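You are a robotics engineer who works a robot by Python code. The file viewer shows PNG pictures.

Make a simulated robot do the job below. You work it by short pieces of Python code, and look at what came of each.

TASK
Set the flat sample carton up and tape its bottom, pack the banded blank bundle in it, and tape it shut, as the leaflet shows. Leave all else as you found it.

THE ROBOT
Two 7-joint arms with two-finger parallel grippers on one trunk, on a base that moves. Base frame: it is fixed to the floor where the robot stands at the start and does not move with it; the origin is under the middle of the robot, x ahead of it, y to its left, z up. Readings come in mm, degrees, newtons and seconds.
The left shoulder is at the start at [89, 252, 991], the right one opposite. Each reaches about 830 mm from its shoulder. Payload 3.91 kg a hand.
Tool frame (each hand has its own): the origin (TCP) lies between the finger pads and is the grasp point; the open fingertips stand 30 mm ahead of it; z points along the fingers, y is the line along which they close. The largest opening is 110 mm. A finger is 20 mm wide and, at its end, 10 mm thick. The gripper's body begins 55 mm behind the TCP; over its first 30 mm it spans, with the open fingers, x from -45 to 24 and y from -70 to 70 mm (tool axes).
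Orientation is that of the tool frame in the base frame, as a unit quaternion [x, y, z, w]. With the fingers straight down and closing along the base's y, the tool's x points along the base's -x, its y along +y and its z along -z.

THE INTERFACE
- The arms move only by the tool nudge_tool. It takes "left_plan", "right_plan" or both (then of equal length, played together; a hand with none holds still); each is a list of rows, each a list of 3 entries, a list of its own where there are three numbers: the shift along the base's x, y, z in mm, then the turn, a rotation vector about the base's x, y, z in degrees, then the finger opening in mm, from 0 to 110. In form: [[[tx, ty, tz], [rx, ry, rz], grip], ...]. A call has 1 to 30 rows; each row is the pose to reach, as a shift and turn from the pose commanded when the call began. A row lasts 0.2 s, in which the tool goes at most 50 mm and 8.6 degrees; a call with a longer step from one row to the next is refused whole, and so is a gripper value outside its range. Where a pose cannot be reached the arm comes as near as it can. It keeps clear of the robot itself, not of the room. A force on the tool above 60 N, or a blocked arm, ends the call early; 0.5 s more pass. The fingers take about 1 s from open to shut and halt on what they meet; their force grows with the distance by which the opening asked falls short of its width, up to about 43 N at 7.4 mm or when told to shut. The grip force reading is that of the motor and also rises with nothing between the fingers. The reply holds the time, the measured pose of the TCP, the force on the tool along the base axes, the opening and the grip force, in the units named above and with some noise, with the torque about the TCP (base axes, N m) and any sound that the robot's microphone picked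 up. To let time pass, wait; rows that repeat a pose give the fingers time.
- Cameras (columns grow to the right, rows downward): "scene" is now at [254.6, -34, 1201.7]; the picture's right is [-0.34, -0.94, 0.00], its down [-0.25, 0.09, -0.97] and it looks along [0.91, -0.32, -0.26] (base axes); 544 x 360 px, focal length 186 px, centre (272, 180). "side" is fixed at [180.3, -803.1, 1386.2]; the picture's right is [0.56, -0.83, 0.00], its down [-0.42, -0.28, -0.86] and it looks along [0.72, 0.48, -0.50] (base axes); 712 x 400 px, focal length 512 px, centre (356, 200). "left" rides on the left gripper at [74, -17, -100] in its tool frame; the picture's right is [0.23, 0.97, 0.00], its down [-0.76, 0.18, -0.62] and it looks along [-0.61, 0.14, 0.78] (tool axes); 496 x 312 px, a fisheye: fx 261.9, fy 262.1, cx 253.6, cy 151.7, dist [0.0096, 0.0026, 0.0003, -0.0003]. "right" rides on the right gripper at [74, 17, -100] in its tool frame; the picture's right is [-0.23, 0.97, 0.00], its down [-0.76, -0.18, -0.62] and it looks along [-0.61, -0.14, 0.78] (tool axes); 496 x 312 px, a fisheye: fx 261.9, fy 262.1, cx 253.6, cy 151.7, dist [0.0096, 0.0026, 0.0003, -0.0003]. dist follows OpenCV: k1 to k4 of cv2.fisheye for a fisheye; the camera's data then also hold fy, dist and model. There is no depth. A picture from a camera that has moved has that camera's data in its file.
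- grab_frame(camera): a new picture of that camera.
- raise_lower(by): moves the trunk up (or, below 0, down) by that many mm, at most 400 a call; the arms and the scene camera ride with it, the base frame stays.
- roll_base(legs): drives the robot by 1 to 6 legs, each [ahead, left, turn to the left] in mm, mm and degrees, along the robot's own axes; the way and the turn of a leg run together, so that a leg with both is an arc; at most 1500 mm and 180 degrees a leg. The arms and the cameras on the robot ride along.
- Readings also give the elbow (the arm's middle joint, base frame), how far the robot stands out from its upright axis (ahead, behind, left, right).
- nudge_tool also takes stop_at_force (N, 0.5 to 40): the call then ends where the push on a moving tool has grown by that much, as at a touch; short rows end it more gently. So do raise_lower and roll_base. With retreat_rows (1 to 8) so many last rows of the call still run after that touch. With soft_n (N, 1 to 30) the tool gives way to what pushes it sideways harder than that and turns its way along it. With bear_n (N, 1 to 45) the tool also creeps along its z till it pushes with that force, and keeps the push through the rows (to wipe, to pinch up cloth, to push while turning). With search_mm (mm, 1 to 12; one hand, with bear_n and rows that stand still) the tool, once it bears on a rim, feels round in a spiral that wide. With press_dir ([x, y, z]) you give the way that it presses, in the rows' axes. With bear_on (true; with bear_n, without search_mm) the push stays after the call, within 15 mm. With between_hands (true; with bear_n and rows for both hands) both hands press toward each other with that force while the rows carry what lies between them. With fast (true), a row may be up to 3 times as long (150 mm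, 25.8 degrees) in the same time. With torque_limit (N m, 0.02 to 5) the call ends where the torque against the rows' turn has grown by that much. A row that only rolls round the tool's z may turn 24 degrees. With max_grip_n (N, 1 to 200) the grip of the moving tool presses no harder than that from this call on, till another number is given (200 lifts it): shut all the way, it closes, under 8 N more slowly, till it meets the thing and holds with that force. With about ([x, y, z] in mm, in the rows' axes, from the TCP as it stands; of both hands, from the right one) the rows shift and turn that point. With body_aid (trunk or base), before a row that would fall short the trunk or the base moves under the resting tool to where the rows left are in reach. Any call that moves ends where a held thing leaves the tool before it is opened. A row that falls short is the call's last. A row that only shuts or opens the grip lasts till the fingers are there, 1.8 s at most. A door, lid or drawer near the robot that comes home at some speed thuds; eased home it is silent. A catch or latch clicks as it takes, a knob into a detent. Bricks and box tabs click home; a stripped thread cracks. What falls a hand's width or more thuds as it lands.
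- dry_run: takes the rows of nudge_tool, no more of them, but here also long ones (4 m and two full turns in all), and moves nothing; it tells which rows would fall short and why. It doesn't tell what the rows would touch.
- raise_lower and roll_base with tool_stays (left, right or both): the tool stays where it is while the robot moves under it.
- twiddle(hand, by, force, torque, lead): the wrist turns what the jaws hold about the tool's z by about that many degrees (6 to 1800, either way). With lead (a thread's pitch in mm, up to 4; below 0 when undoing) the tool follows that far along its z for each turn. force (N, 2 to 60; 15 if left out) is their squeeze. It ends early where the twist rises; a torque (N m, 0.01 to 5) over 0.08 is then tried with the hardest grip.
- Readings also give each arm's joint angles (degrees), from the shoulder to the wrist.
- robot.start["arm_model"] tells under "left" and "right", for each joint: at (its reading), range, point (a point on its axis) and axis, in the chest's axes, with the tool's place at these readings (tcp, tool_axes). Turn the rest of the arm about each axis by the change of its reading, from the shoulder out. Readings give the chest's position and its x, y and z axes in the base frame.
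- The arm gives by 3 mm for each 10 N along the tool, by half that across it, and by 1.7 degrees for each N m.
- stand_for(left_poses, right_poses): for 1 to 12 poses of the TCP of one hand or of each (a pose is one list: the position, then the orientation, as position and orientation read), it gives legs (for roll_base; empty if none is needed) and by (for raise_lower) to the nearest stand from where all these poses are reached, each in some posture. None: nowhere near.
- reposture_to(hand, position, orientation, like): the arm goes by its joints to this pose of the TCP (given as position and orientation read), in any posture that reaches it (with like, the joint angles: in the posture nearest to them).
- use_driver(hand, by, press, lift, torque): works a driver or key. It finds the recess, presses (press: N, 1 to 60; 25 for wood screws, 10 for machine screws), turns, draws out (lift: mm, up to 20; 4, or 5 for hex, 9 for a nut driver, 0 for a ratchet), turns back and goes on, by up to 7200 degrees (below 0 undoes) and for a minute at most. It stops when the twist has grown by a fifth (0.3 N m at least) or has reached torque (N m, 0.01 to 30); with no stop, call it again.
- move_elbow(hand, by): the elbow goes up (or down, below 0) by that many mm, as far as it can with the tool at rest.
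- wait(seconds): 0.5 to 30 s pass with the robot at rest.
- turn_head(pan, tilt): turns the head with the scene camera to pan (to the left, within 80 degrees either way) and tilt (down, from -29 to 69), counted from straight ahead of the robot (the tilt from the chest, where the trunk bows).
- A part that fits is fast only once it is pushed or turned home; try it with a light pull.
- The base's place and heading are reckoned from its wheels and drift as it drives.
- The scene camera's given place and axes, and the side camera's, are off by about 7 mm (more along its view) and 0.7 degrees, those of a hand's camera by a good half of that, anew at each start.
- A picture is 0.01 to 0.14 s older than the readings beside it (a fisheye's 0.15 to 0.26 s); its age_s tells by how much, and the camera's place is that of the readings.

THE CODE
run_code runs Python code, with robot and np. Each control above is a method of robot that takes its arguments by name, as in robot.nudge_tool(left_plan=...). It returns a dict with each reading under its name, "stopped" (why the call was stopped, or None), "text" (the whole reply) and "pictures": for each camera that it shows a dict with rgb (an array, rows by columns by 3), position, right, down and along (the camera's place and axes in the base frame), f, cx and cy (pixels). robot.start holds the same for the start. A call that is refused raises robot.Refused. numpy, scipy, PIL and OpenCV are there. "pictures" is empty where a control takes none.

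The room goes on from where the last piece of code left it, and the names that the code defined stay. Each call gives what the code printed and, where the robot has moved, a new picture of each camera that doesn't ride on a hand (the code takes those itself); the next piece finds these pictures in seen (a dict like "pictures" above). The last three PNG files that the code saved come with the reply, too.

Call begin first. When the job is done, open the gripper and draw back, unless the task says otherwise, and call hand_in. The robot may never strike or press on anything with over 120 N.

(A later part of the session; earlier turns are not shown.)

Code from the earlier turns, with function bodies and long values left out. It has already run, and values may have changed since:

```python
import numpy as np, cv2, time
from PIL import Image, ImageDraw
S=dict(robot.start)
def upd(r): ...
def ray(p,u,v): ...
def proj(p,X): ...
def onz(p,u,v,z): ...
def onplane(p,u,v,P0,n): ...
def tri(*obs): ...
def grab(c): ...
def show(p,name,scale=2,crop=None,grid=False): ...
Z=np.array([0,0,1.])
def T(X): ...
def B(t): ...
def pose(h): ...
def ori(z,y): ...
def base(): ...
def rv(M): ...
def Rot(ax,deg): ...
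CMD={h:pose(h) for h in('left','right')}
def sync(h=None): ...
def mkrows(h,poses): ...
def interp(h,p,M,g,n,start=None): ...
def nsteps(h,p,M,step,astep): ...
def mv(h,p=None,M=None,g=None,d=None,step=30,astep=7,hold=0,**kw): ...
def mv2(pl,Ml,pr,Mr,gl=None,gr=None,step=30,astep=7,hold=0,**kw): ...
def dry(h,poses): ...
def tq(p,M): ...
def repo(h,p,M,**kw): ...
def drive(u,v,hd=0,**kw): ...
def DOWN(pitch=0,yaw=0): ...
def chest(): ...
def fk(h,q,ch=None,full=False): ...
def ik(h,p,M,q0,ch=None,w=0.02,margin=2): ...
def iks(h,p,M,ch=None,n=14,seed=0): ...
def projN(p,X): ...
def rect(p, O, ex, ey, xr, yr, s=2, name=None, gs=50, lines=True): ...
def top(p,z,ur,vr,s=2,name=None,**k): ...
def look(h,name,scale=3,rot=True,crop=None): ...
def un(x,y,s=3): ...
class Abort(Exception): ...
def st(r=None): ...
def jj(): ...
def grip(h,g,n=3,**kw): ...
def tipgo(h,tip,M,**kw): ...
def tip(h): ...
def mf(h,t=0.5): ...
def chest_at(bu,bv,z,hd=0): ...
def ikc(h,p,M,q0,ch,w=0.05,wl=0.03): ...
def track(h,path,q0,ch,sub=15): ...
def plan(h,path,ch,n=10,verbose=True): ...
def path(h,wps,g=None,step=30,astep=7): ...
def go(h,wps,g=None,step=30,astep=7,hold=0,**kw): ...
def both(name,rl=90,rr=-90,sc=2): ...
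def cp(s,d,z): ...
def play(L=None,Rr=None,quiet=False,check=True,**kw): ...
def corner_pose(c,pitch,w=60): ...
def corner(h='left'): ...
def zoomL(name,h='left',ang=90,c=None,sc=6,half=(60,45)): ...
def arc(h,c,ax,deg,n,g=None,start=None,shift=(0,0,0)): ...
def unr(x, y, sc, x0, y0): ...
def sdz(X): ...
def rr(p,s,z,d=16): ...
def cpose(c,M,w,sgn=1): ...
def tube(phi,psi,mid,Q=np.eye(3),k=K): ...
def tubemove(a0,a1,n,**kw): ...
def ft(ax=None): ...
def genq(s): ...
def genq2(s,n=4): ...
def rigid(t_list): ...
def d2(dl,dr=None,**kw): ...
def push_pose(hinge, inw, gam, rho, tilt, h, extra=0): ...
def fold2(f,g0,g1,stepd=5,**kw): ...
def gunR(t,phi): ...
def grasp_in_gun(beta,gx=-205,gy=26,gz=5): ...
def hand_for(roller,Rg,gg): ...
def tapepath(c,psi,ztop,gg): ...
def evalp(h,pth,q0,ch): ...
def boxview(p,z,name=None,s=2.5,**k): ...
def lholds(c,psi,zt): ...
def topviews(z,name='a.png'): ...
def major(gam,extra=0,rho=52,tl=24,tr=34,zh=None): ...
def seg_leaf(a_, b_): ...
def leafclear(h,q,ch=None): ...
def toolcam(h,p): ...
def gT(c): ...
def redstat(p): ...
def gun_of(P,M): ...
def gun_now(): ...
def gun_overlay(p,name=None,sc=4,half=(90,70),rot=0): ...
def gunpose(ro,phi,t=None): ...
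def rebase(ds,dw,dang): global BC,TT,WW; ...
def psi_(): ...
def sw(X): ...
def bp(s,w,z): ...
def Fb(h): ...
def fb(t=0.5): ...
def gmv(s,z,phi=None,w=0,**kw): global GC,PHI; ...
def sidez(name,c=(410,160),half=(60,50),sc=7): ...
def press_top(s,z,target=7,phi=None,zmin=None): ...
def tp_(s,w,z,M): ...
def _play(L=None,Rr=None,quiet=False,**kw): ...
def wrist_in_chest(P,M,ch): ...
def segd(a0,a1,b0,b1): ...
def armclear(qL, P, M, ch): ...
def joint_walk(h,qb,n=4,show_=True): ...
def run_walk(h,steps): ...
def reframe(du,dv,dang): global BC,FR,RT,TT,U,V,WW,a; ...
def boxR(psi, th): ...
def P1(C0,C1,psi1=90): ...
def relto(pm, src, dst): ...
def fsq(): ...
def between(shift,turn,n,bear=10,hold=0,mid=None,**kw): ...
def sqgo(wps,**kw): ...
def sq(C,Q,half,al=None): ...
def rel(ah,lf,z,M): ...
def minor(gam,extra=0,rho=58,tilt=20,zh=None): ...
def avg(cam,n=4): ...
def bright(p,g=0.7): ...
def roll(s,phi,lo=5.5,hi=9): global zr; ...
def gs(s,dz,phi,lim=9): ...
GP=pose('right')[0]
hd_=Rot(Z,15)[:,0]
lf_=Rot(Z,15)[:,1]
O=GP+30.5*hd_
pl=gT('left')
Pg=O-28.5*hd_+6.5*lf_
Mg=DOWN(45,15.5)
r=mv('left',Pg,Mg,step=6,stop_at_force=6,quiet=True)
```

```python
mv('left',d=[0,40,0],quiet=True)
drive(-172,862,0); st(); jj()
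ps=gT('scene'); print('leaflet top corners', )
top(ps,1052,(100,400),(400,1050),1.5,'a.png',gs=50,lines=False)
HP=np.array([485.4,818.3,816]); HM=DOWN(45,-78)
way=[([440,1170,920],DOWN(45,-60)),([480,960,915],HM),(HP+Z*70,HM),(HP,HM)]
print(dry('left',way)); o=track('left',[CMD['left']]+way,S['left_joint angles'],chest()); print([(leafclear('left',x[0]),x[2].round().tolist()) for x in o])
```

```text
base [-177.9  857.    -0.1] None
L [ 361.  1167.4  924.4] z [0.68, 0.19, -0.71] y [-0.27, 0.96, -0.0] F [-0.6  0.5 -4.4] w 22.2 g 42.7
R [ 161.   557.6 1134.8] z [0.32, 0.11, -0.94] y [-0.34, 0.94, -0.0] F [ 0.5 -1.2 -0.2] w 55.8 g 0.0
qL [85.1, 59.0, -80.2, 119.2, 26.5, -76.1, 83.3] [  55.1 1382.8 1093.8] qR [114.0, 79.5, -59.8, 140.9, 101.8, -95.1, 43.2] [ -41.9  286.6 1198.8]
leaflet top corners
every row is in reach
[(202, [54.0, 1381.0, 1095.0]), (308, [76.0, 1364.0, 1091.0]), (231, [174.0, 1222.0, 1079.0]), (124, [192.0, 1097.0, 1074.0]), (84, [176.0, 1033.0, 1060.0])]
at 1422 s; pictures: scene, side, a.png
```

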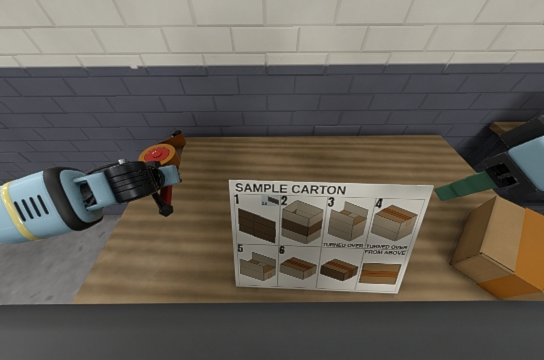

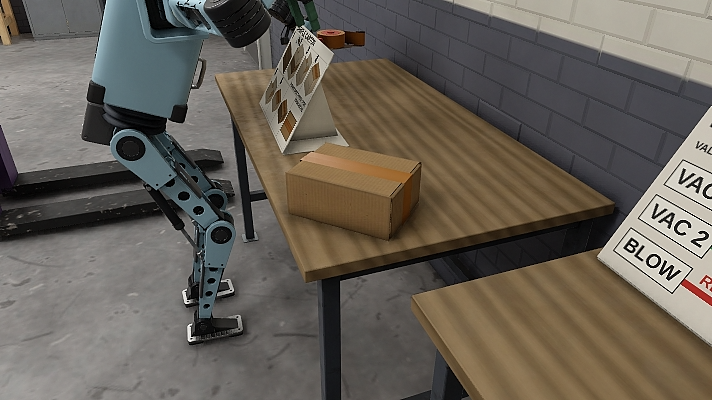

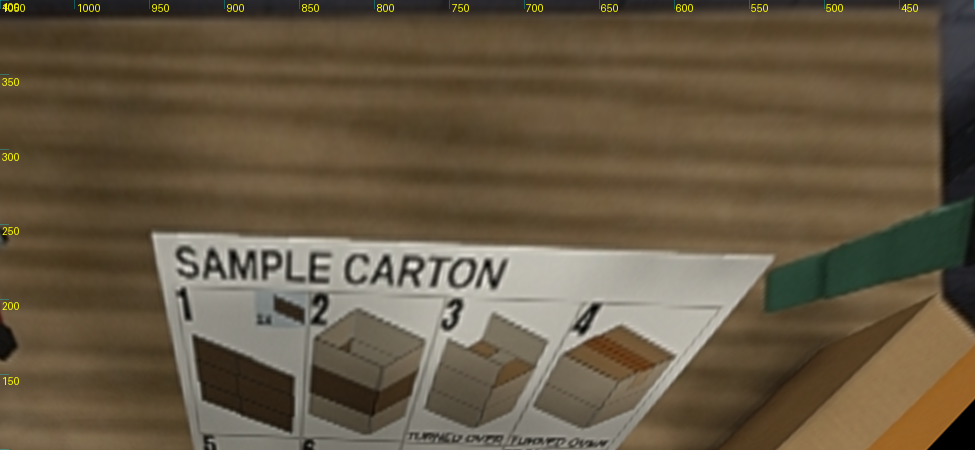

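```python
for bu,bv,hd in[(-178,857,0),(-178,900,-15),(-178,930,-22),(-165,930,-15),(-170,960,-28)]:
    ch=chest_at(bu,bv,1191,hd); o=track('left',way,S['left_joint angles'],ch); print((bu,bv,hd),[(leafclear('left',x[0],ch),int(x[0][3]),round(x[1][1],1),int(x[1][0])) for x in o],o[-1][2].round())
```

```text
(-178, 857, 0) [(308, 74, np.float64(1.0), 55), (231, 55, np.float64(0.1), 46), (119, 35, np.float64(0.1), 24), (81, 11, np.float64(7.6), 9)] [ 174. 1030. 1062.]
(-178, 900, -15) [(308, 93, np.float64(0.4), 50), (231, 78, np.float64(0.0), 54), (167, 63, np.float64(0.0), 46), (168, 53, np.float64(0.0), 41)] [ 221. 1140. 1009.]
(-178, 930, -22) [(308, 101, np.float64(0.5), 42), (231, 86, np.float64(0.0), 46), (188, 71, np.float64(0.0), 57), (188, 61, np.float64(0.0), 52)] [ 265. 1173. 1042.]
(-165, 930, -15) [(308, 99, np.float64(0.4), 44), (231, 81, np.float64(0.0), 50), (178, 64, np.float64(0.0), 44), (179, 54, np.float64(0.0), 39)] [ 237. 1157. 1014.]
(-170, 960, -28) [(308, 109, np.float64(0.6), 34), (231, 93, np.float64(0.0), 39), (202, 78, np.float64(0.0), 46), (203, 69, np.float64(0.1), 50)] [ 309. 1188. 1079.]
at 1422 s; pictures: none, as the robot has not moved
```

```python
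mv('left',[330,1290,940],DOWN(45,5),quiet=True)
drive(-178,912,-17); st()
go('left',way[:2],quiet=True,step=25,astep=5); jj(); print(leafclear('left',S['left_joint angles']))
mv('left',HP+Z*40,HM,step=15,quiet=True); jj(); print(leafclear('left',S['left_joint angles'])); ft()
def cmp_side(name,box=(340,60,450,135),sc=7):
    a_=Image.fromarray(robot.start['pictures']['side']['rgb']).crop(box); b_=Image.fromarray(gT('side')['rgb']).crop(box)
    W=Image.new('RGB',(a_.width*2,a_.height)); W.paste(a_,(0,0)); W.paste(b_,(a_.width,0)); W.resize((W.width*sc,W.height*sc),Image.BICUBIC).save(name)
mv('left',HP+Z*10,HM,step=8,quiet=True); ft(); jj(); print(leafclear('left',S['left_joint angles']))
cmp_side('a.png')
```

```text
base [-178.3  912.4  -16.4] None
L [ 427.9 1185.8  940.3] z [0.69, -0.13, -0.71] y [0.19, 0.98, 0.0] F [-0.1  0.2 -5.1] w 22.2 g 42.9
R [  61.1  529.4 1133.8] z [0.34, 0.02, -0.94] y [-0.06, 1.0, -0.0] F [ 1.1 -0.6 -0.2] w 55.8 g 0.1
qL [90.2, 48.4, -78.9, 80.5, 106.4, -45.3, -44.1] [ 224.1 1299.9 1096.6] qR [113.8, 79.5, -59.9, 140.9, 101.6, -95.0, 43.1] [-209.   327.6 1198.4]
231
qL [88.5, 25.1, -82.0, 61.1, 100.6, -39.2, -41.1] [ 252.7 1169.9 1060.7] qR [113.7, 79.5, -60.0, 141.0, 101.5, -94.9, 43.1] [-209.   327.6 1198.4]
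177
l [-0.1  0.1 -4.4] [0.29, 0.14, 0.0] r [ 0.1 -0.2 -0.3] [-0.03, -0.03, -0.01]
l [ 0.3  0.2 -4.3] [0.29, 0.14, 0.0] r [-0.3  0.2  0.3] [0.01, -0.02, -0.01]
qL [85.3, 22.5, -80.1, 55.9, 101.8, -38.9, -46.3] [ 245.8 1158.1 1046.4] qR [113.7, 79.5, -60.0, 141.0, 101.5, -94.8, 43.1] [-210.2  323.6 1200.2]
175
at 1436 s; pictures: scene, side, a.png
```

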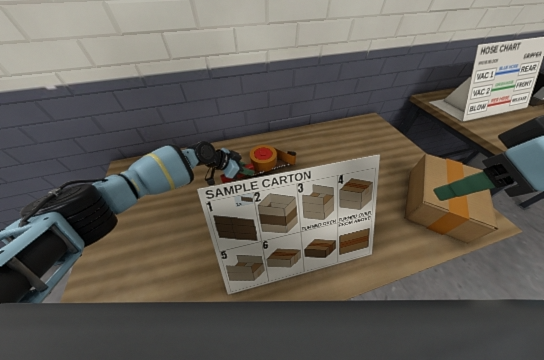

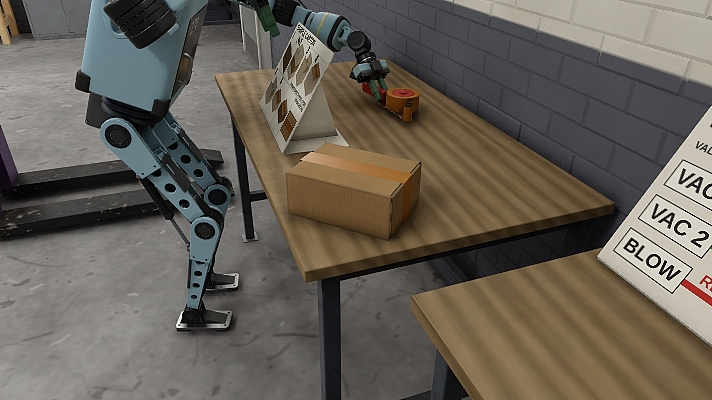

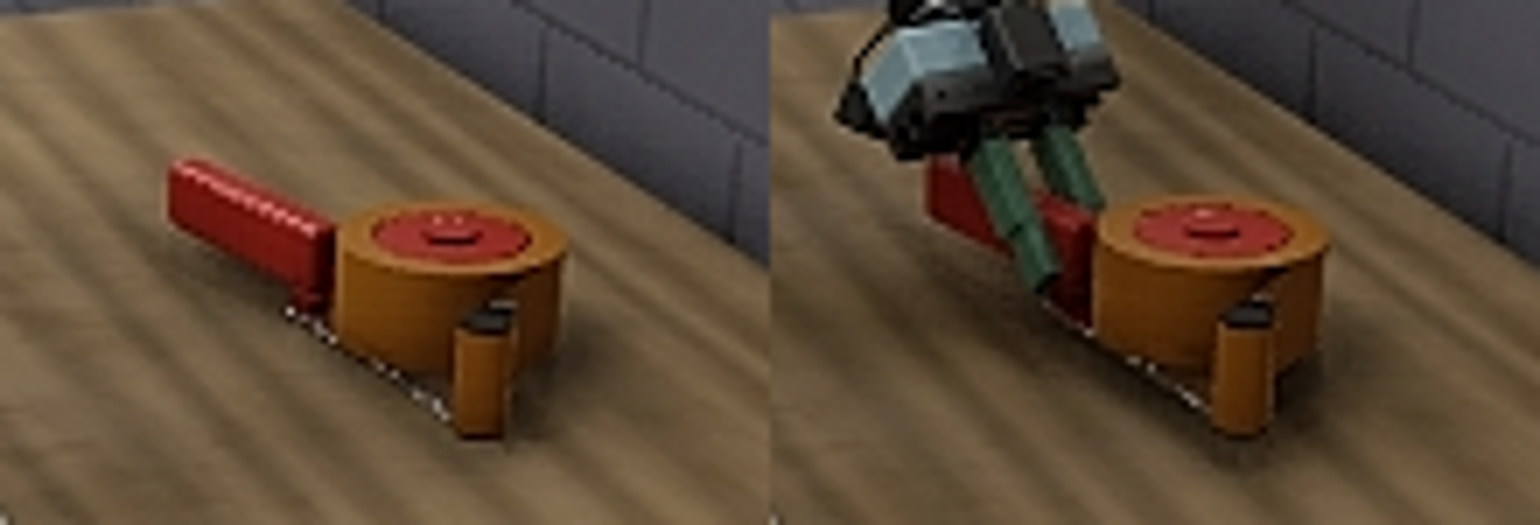

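```python
s0=robot.start['pictures']['side']
A=onz(s0,404.7,93.6,836); Bq=onz(s0,403.3,92.7,836+pose('left')[0][2]-816.3)
e_u=onz(s0,613,203,780)-onz(s0,305,272,780); e_u[2]=0; e_u/=np.linalg.norm(e_u); e_v=np.cross(Z,e_u)
d=np.array([(A-Bq)@e_u,(A-Bq)@e_v,0]); print(d)
HP2=HP+d
mv('left',HP2+Z*8,HM,step=5,quiet=True)
for z in(821,818.5,817,815.5,814,812.5):
    mv('left',np.r_[HP2[:2],z],HM,step=3,quiet=True,check=False); f=mf('left'); print(z,f)
    if f[2]>-1.2: break
cmp_side('a.png')
grip('left',56,3)
hh=Rot(Z,-78)[:,0]
mv('left',d=-10*hh+Z*30,step=10,quiet=True); mv('left',d=-50*hh+Z*100,quiet=True)
mv('left',[420,1150,1050],DOWN(30,-50),quiet=True)
cmp_side('b.png'); jj()
```

```text
[12.  13.9  0. ]
821 [ 0.3  0.4 -3.8]
818.5 [-0.   0.3 -4.6]
817 [ 0.3  0.4 -4. ]
815.5 [ 0.2 -0.5 -2.6]
814 [-0.8  0.1  2.4]
  >> left_mean force: [0.09, -0.08, -0.27]
  >> right_mean force: [-0.05, 0.1, 0.11]
  >> stops so far: 3
L [497.  832.2 816.9] z [0.15, -0.69, -0.7] y [0.98, 0.21, 0.0] F [-0.4 -1.3 -0.2] w 55.6 g 0.1
R [  60.5  528.7 1134.5] z [0.34, 0.02, -0.94] y [-0.06, 1.0, -0.0] F [-0.6 -0.1 -0.4] w 55.8 g 0.0
qL [108.9, 78.0, -81.4, 108.2, 93.0, -65.8, -3.7] [ 126.5 1423.7 1182. ] qR [113.5, 79.6, -60.2, 141.0, 101.3, -94.7, 43.1] [-209.6  327.2 1198.6]
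at 1450 s; pictures: scene, side, a.png, b.png
```

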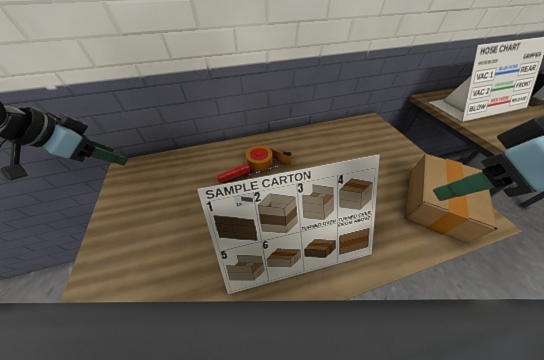

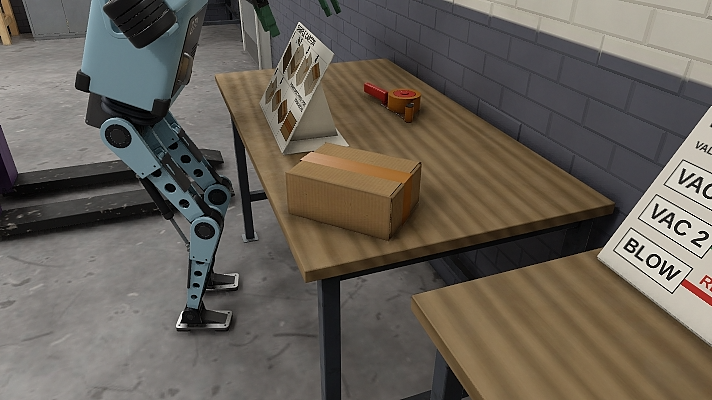

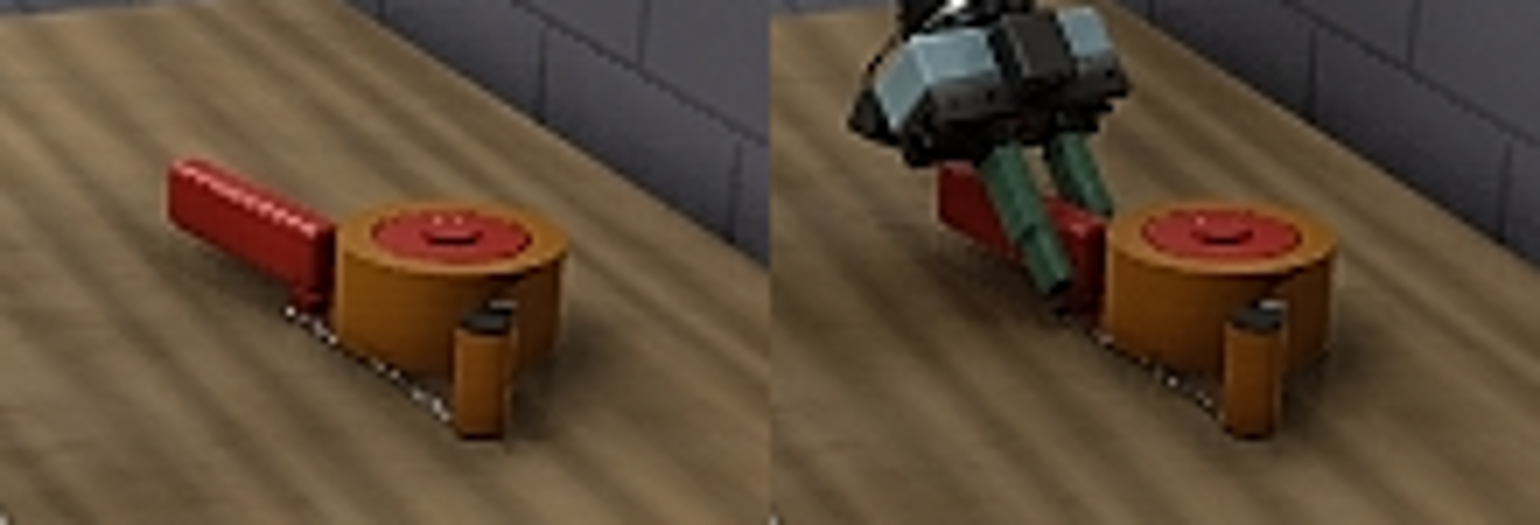

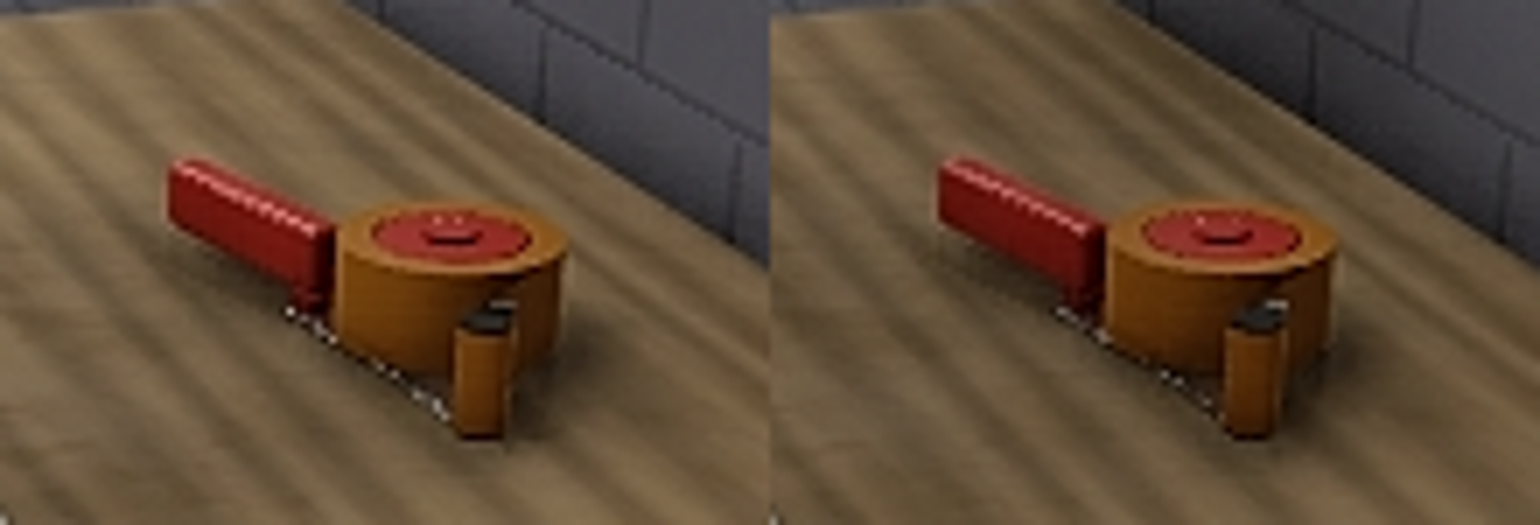

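```python
mv('left',[250,1230,1130],DOWN(20,-35),quiet=True)
r=upd(robot.roll_base(legs=[[-250,-75,0],[0,0,16]])); sync(); print(base(),r['stopped'])
mv2(*rel(330,330,1120,DOWN(20,-20)),*rel(330,-330,1120,DOWN(20,20)),gl=100,gr=100,quiet=True)
drive(-640,600,0)
upd(robot.wait(seconds=20)); st()
pd=avg('side'); W=Image.new('RGB',(1424,400)); W.paste(Image.fromarray(robot.start['pictures']['side']['rgb']),(0,0)); W.paste(Image.fromarray(pd['rgb']),(712,0)); W.save('a.png')
show(bright(pd,0.8),'b.png',6,(270,125,440,255)); show(avg('scene'),'c.png',4,(140,60,480,220))
```

```text
(np.float64(-430.91498071069304), np.float64(911.6745091231576), np.float64(-0.3999999999999986)) None
base [-634.5  614.5   -0.1] None
L [-306.7  944.2 1119. ] z [0.32, -0.12, -0.94] y [0.34, 0.94, -0.0] F [0.1 0.5 0.2] w 100.3 g 0.0
R [-306.3  282.8 1121.5] z [0.32, 0.11, -0.94] y [-0.34, 0.94, -0.0] F [ 0.1  0.4 -0.2] w 99.6 g 0.0
at 1480 s; pictures: scene, side, a.png, b.png, c.png
```

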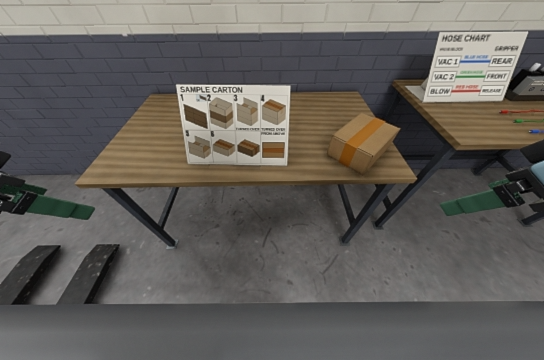

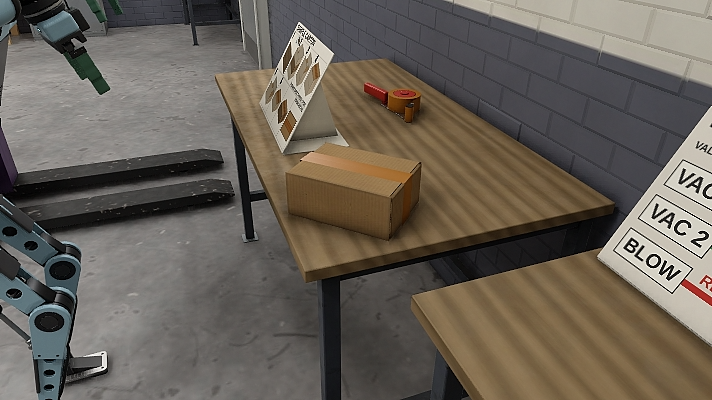

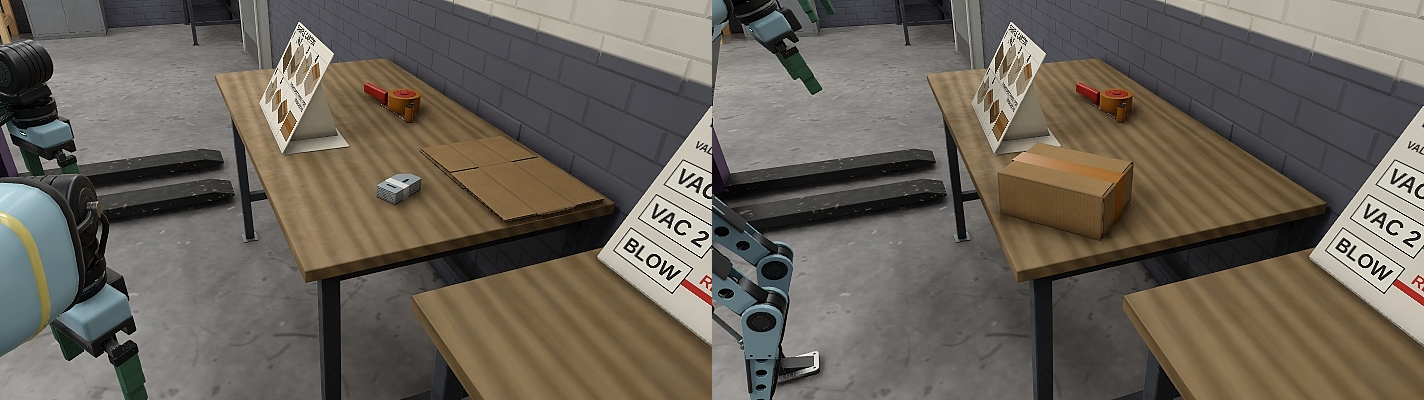

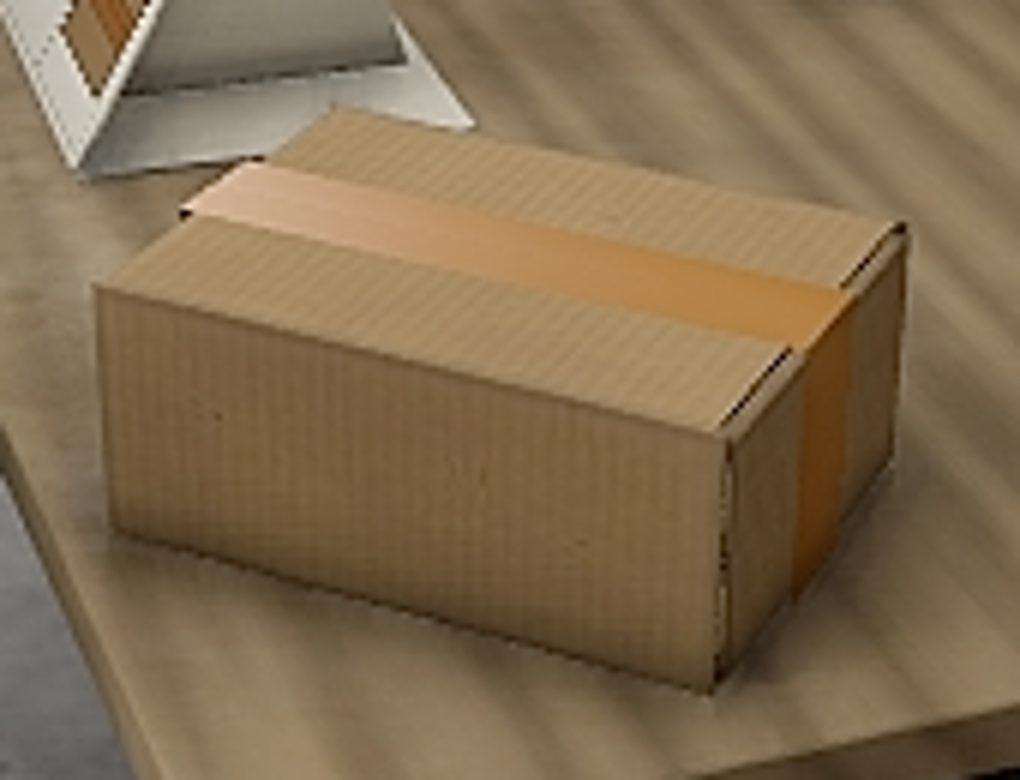

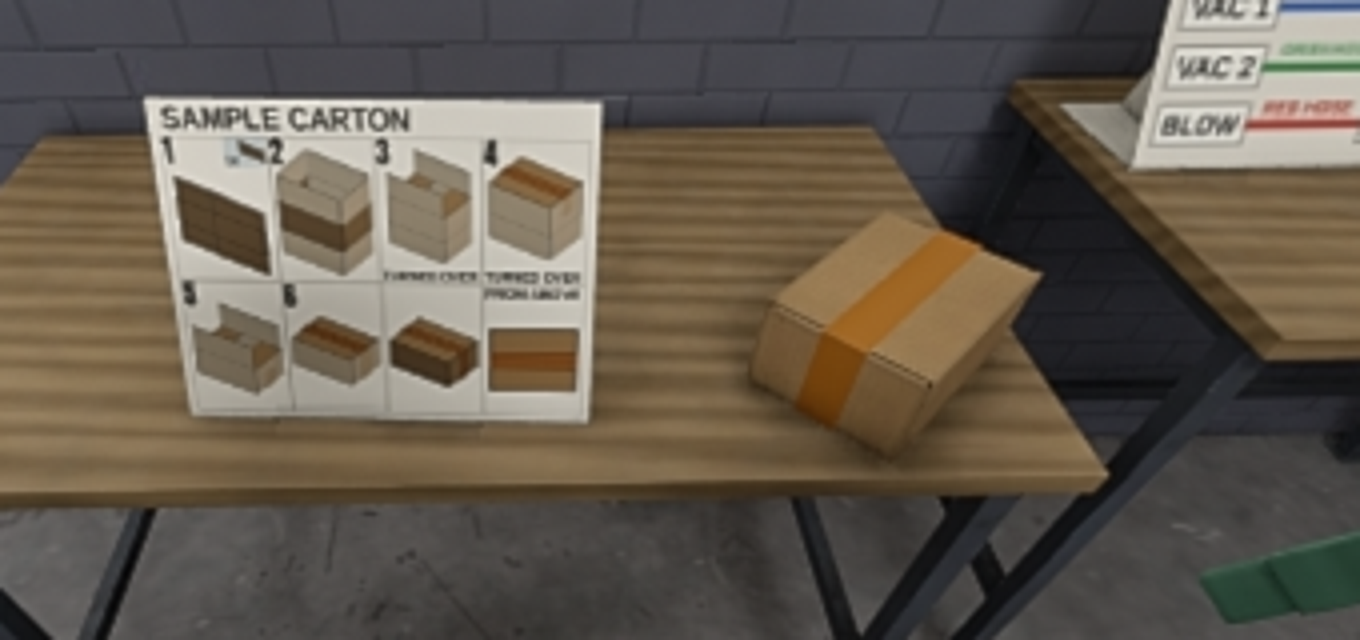

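Request:
hand_in()

```text
Handed in.
```

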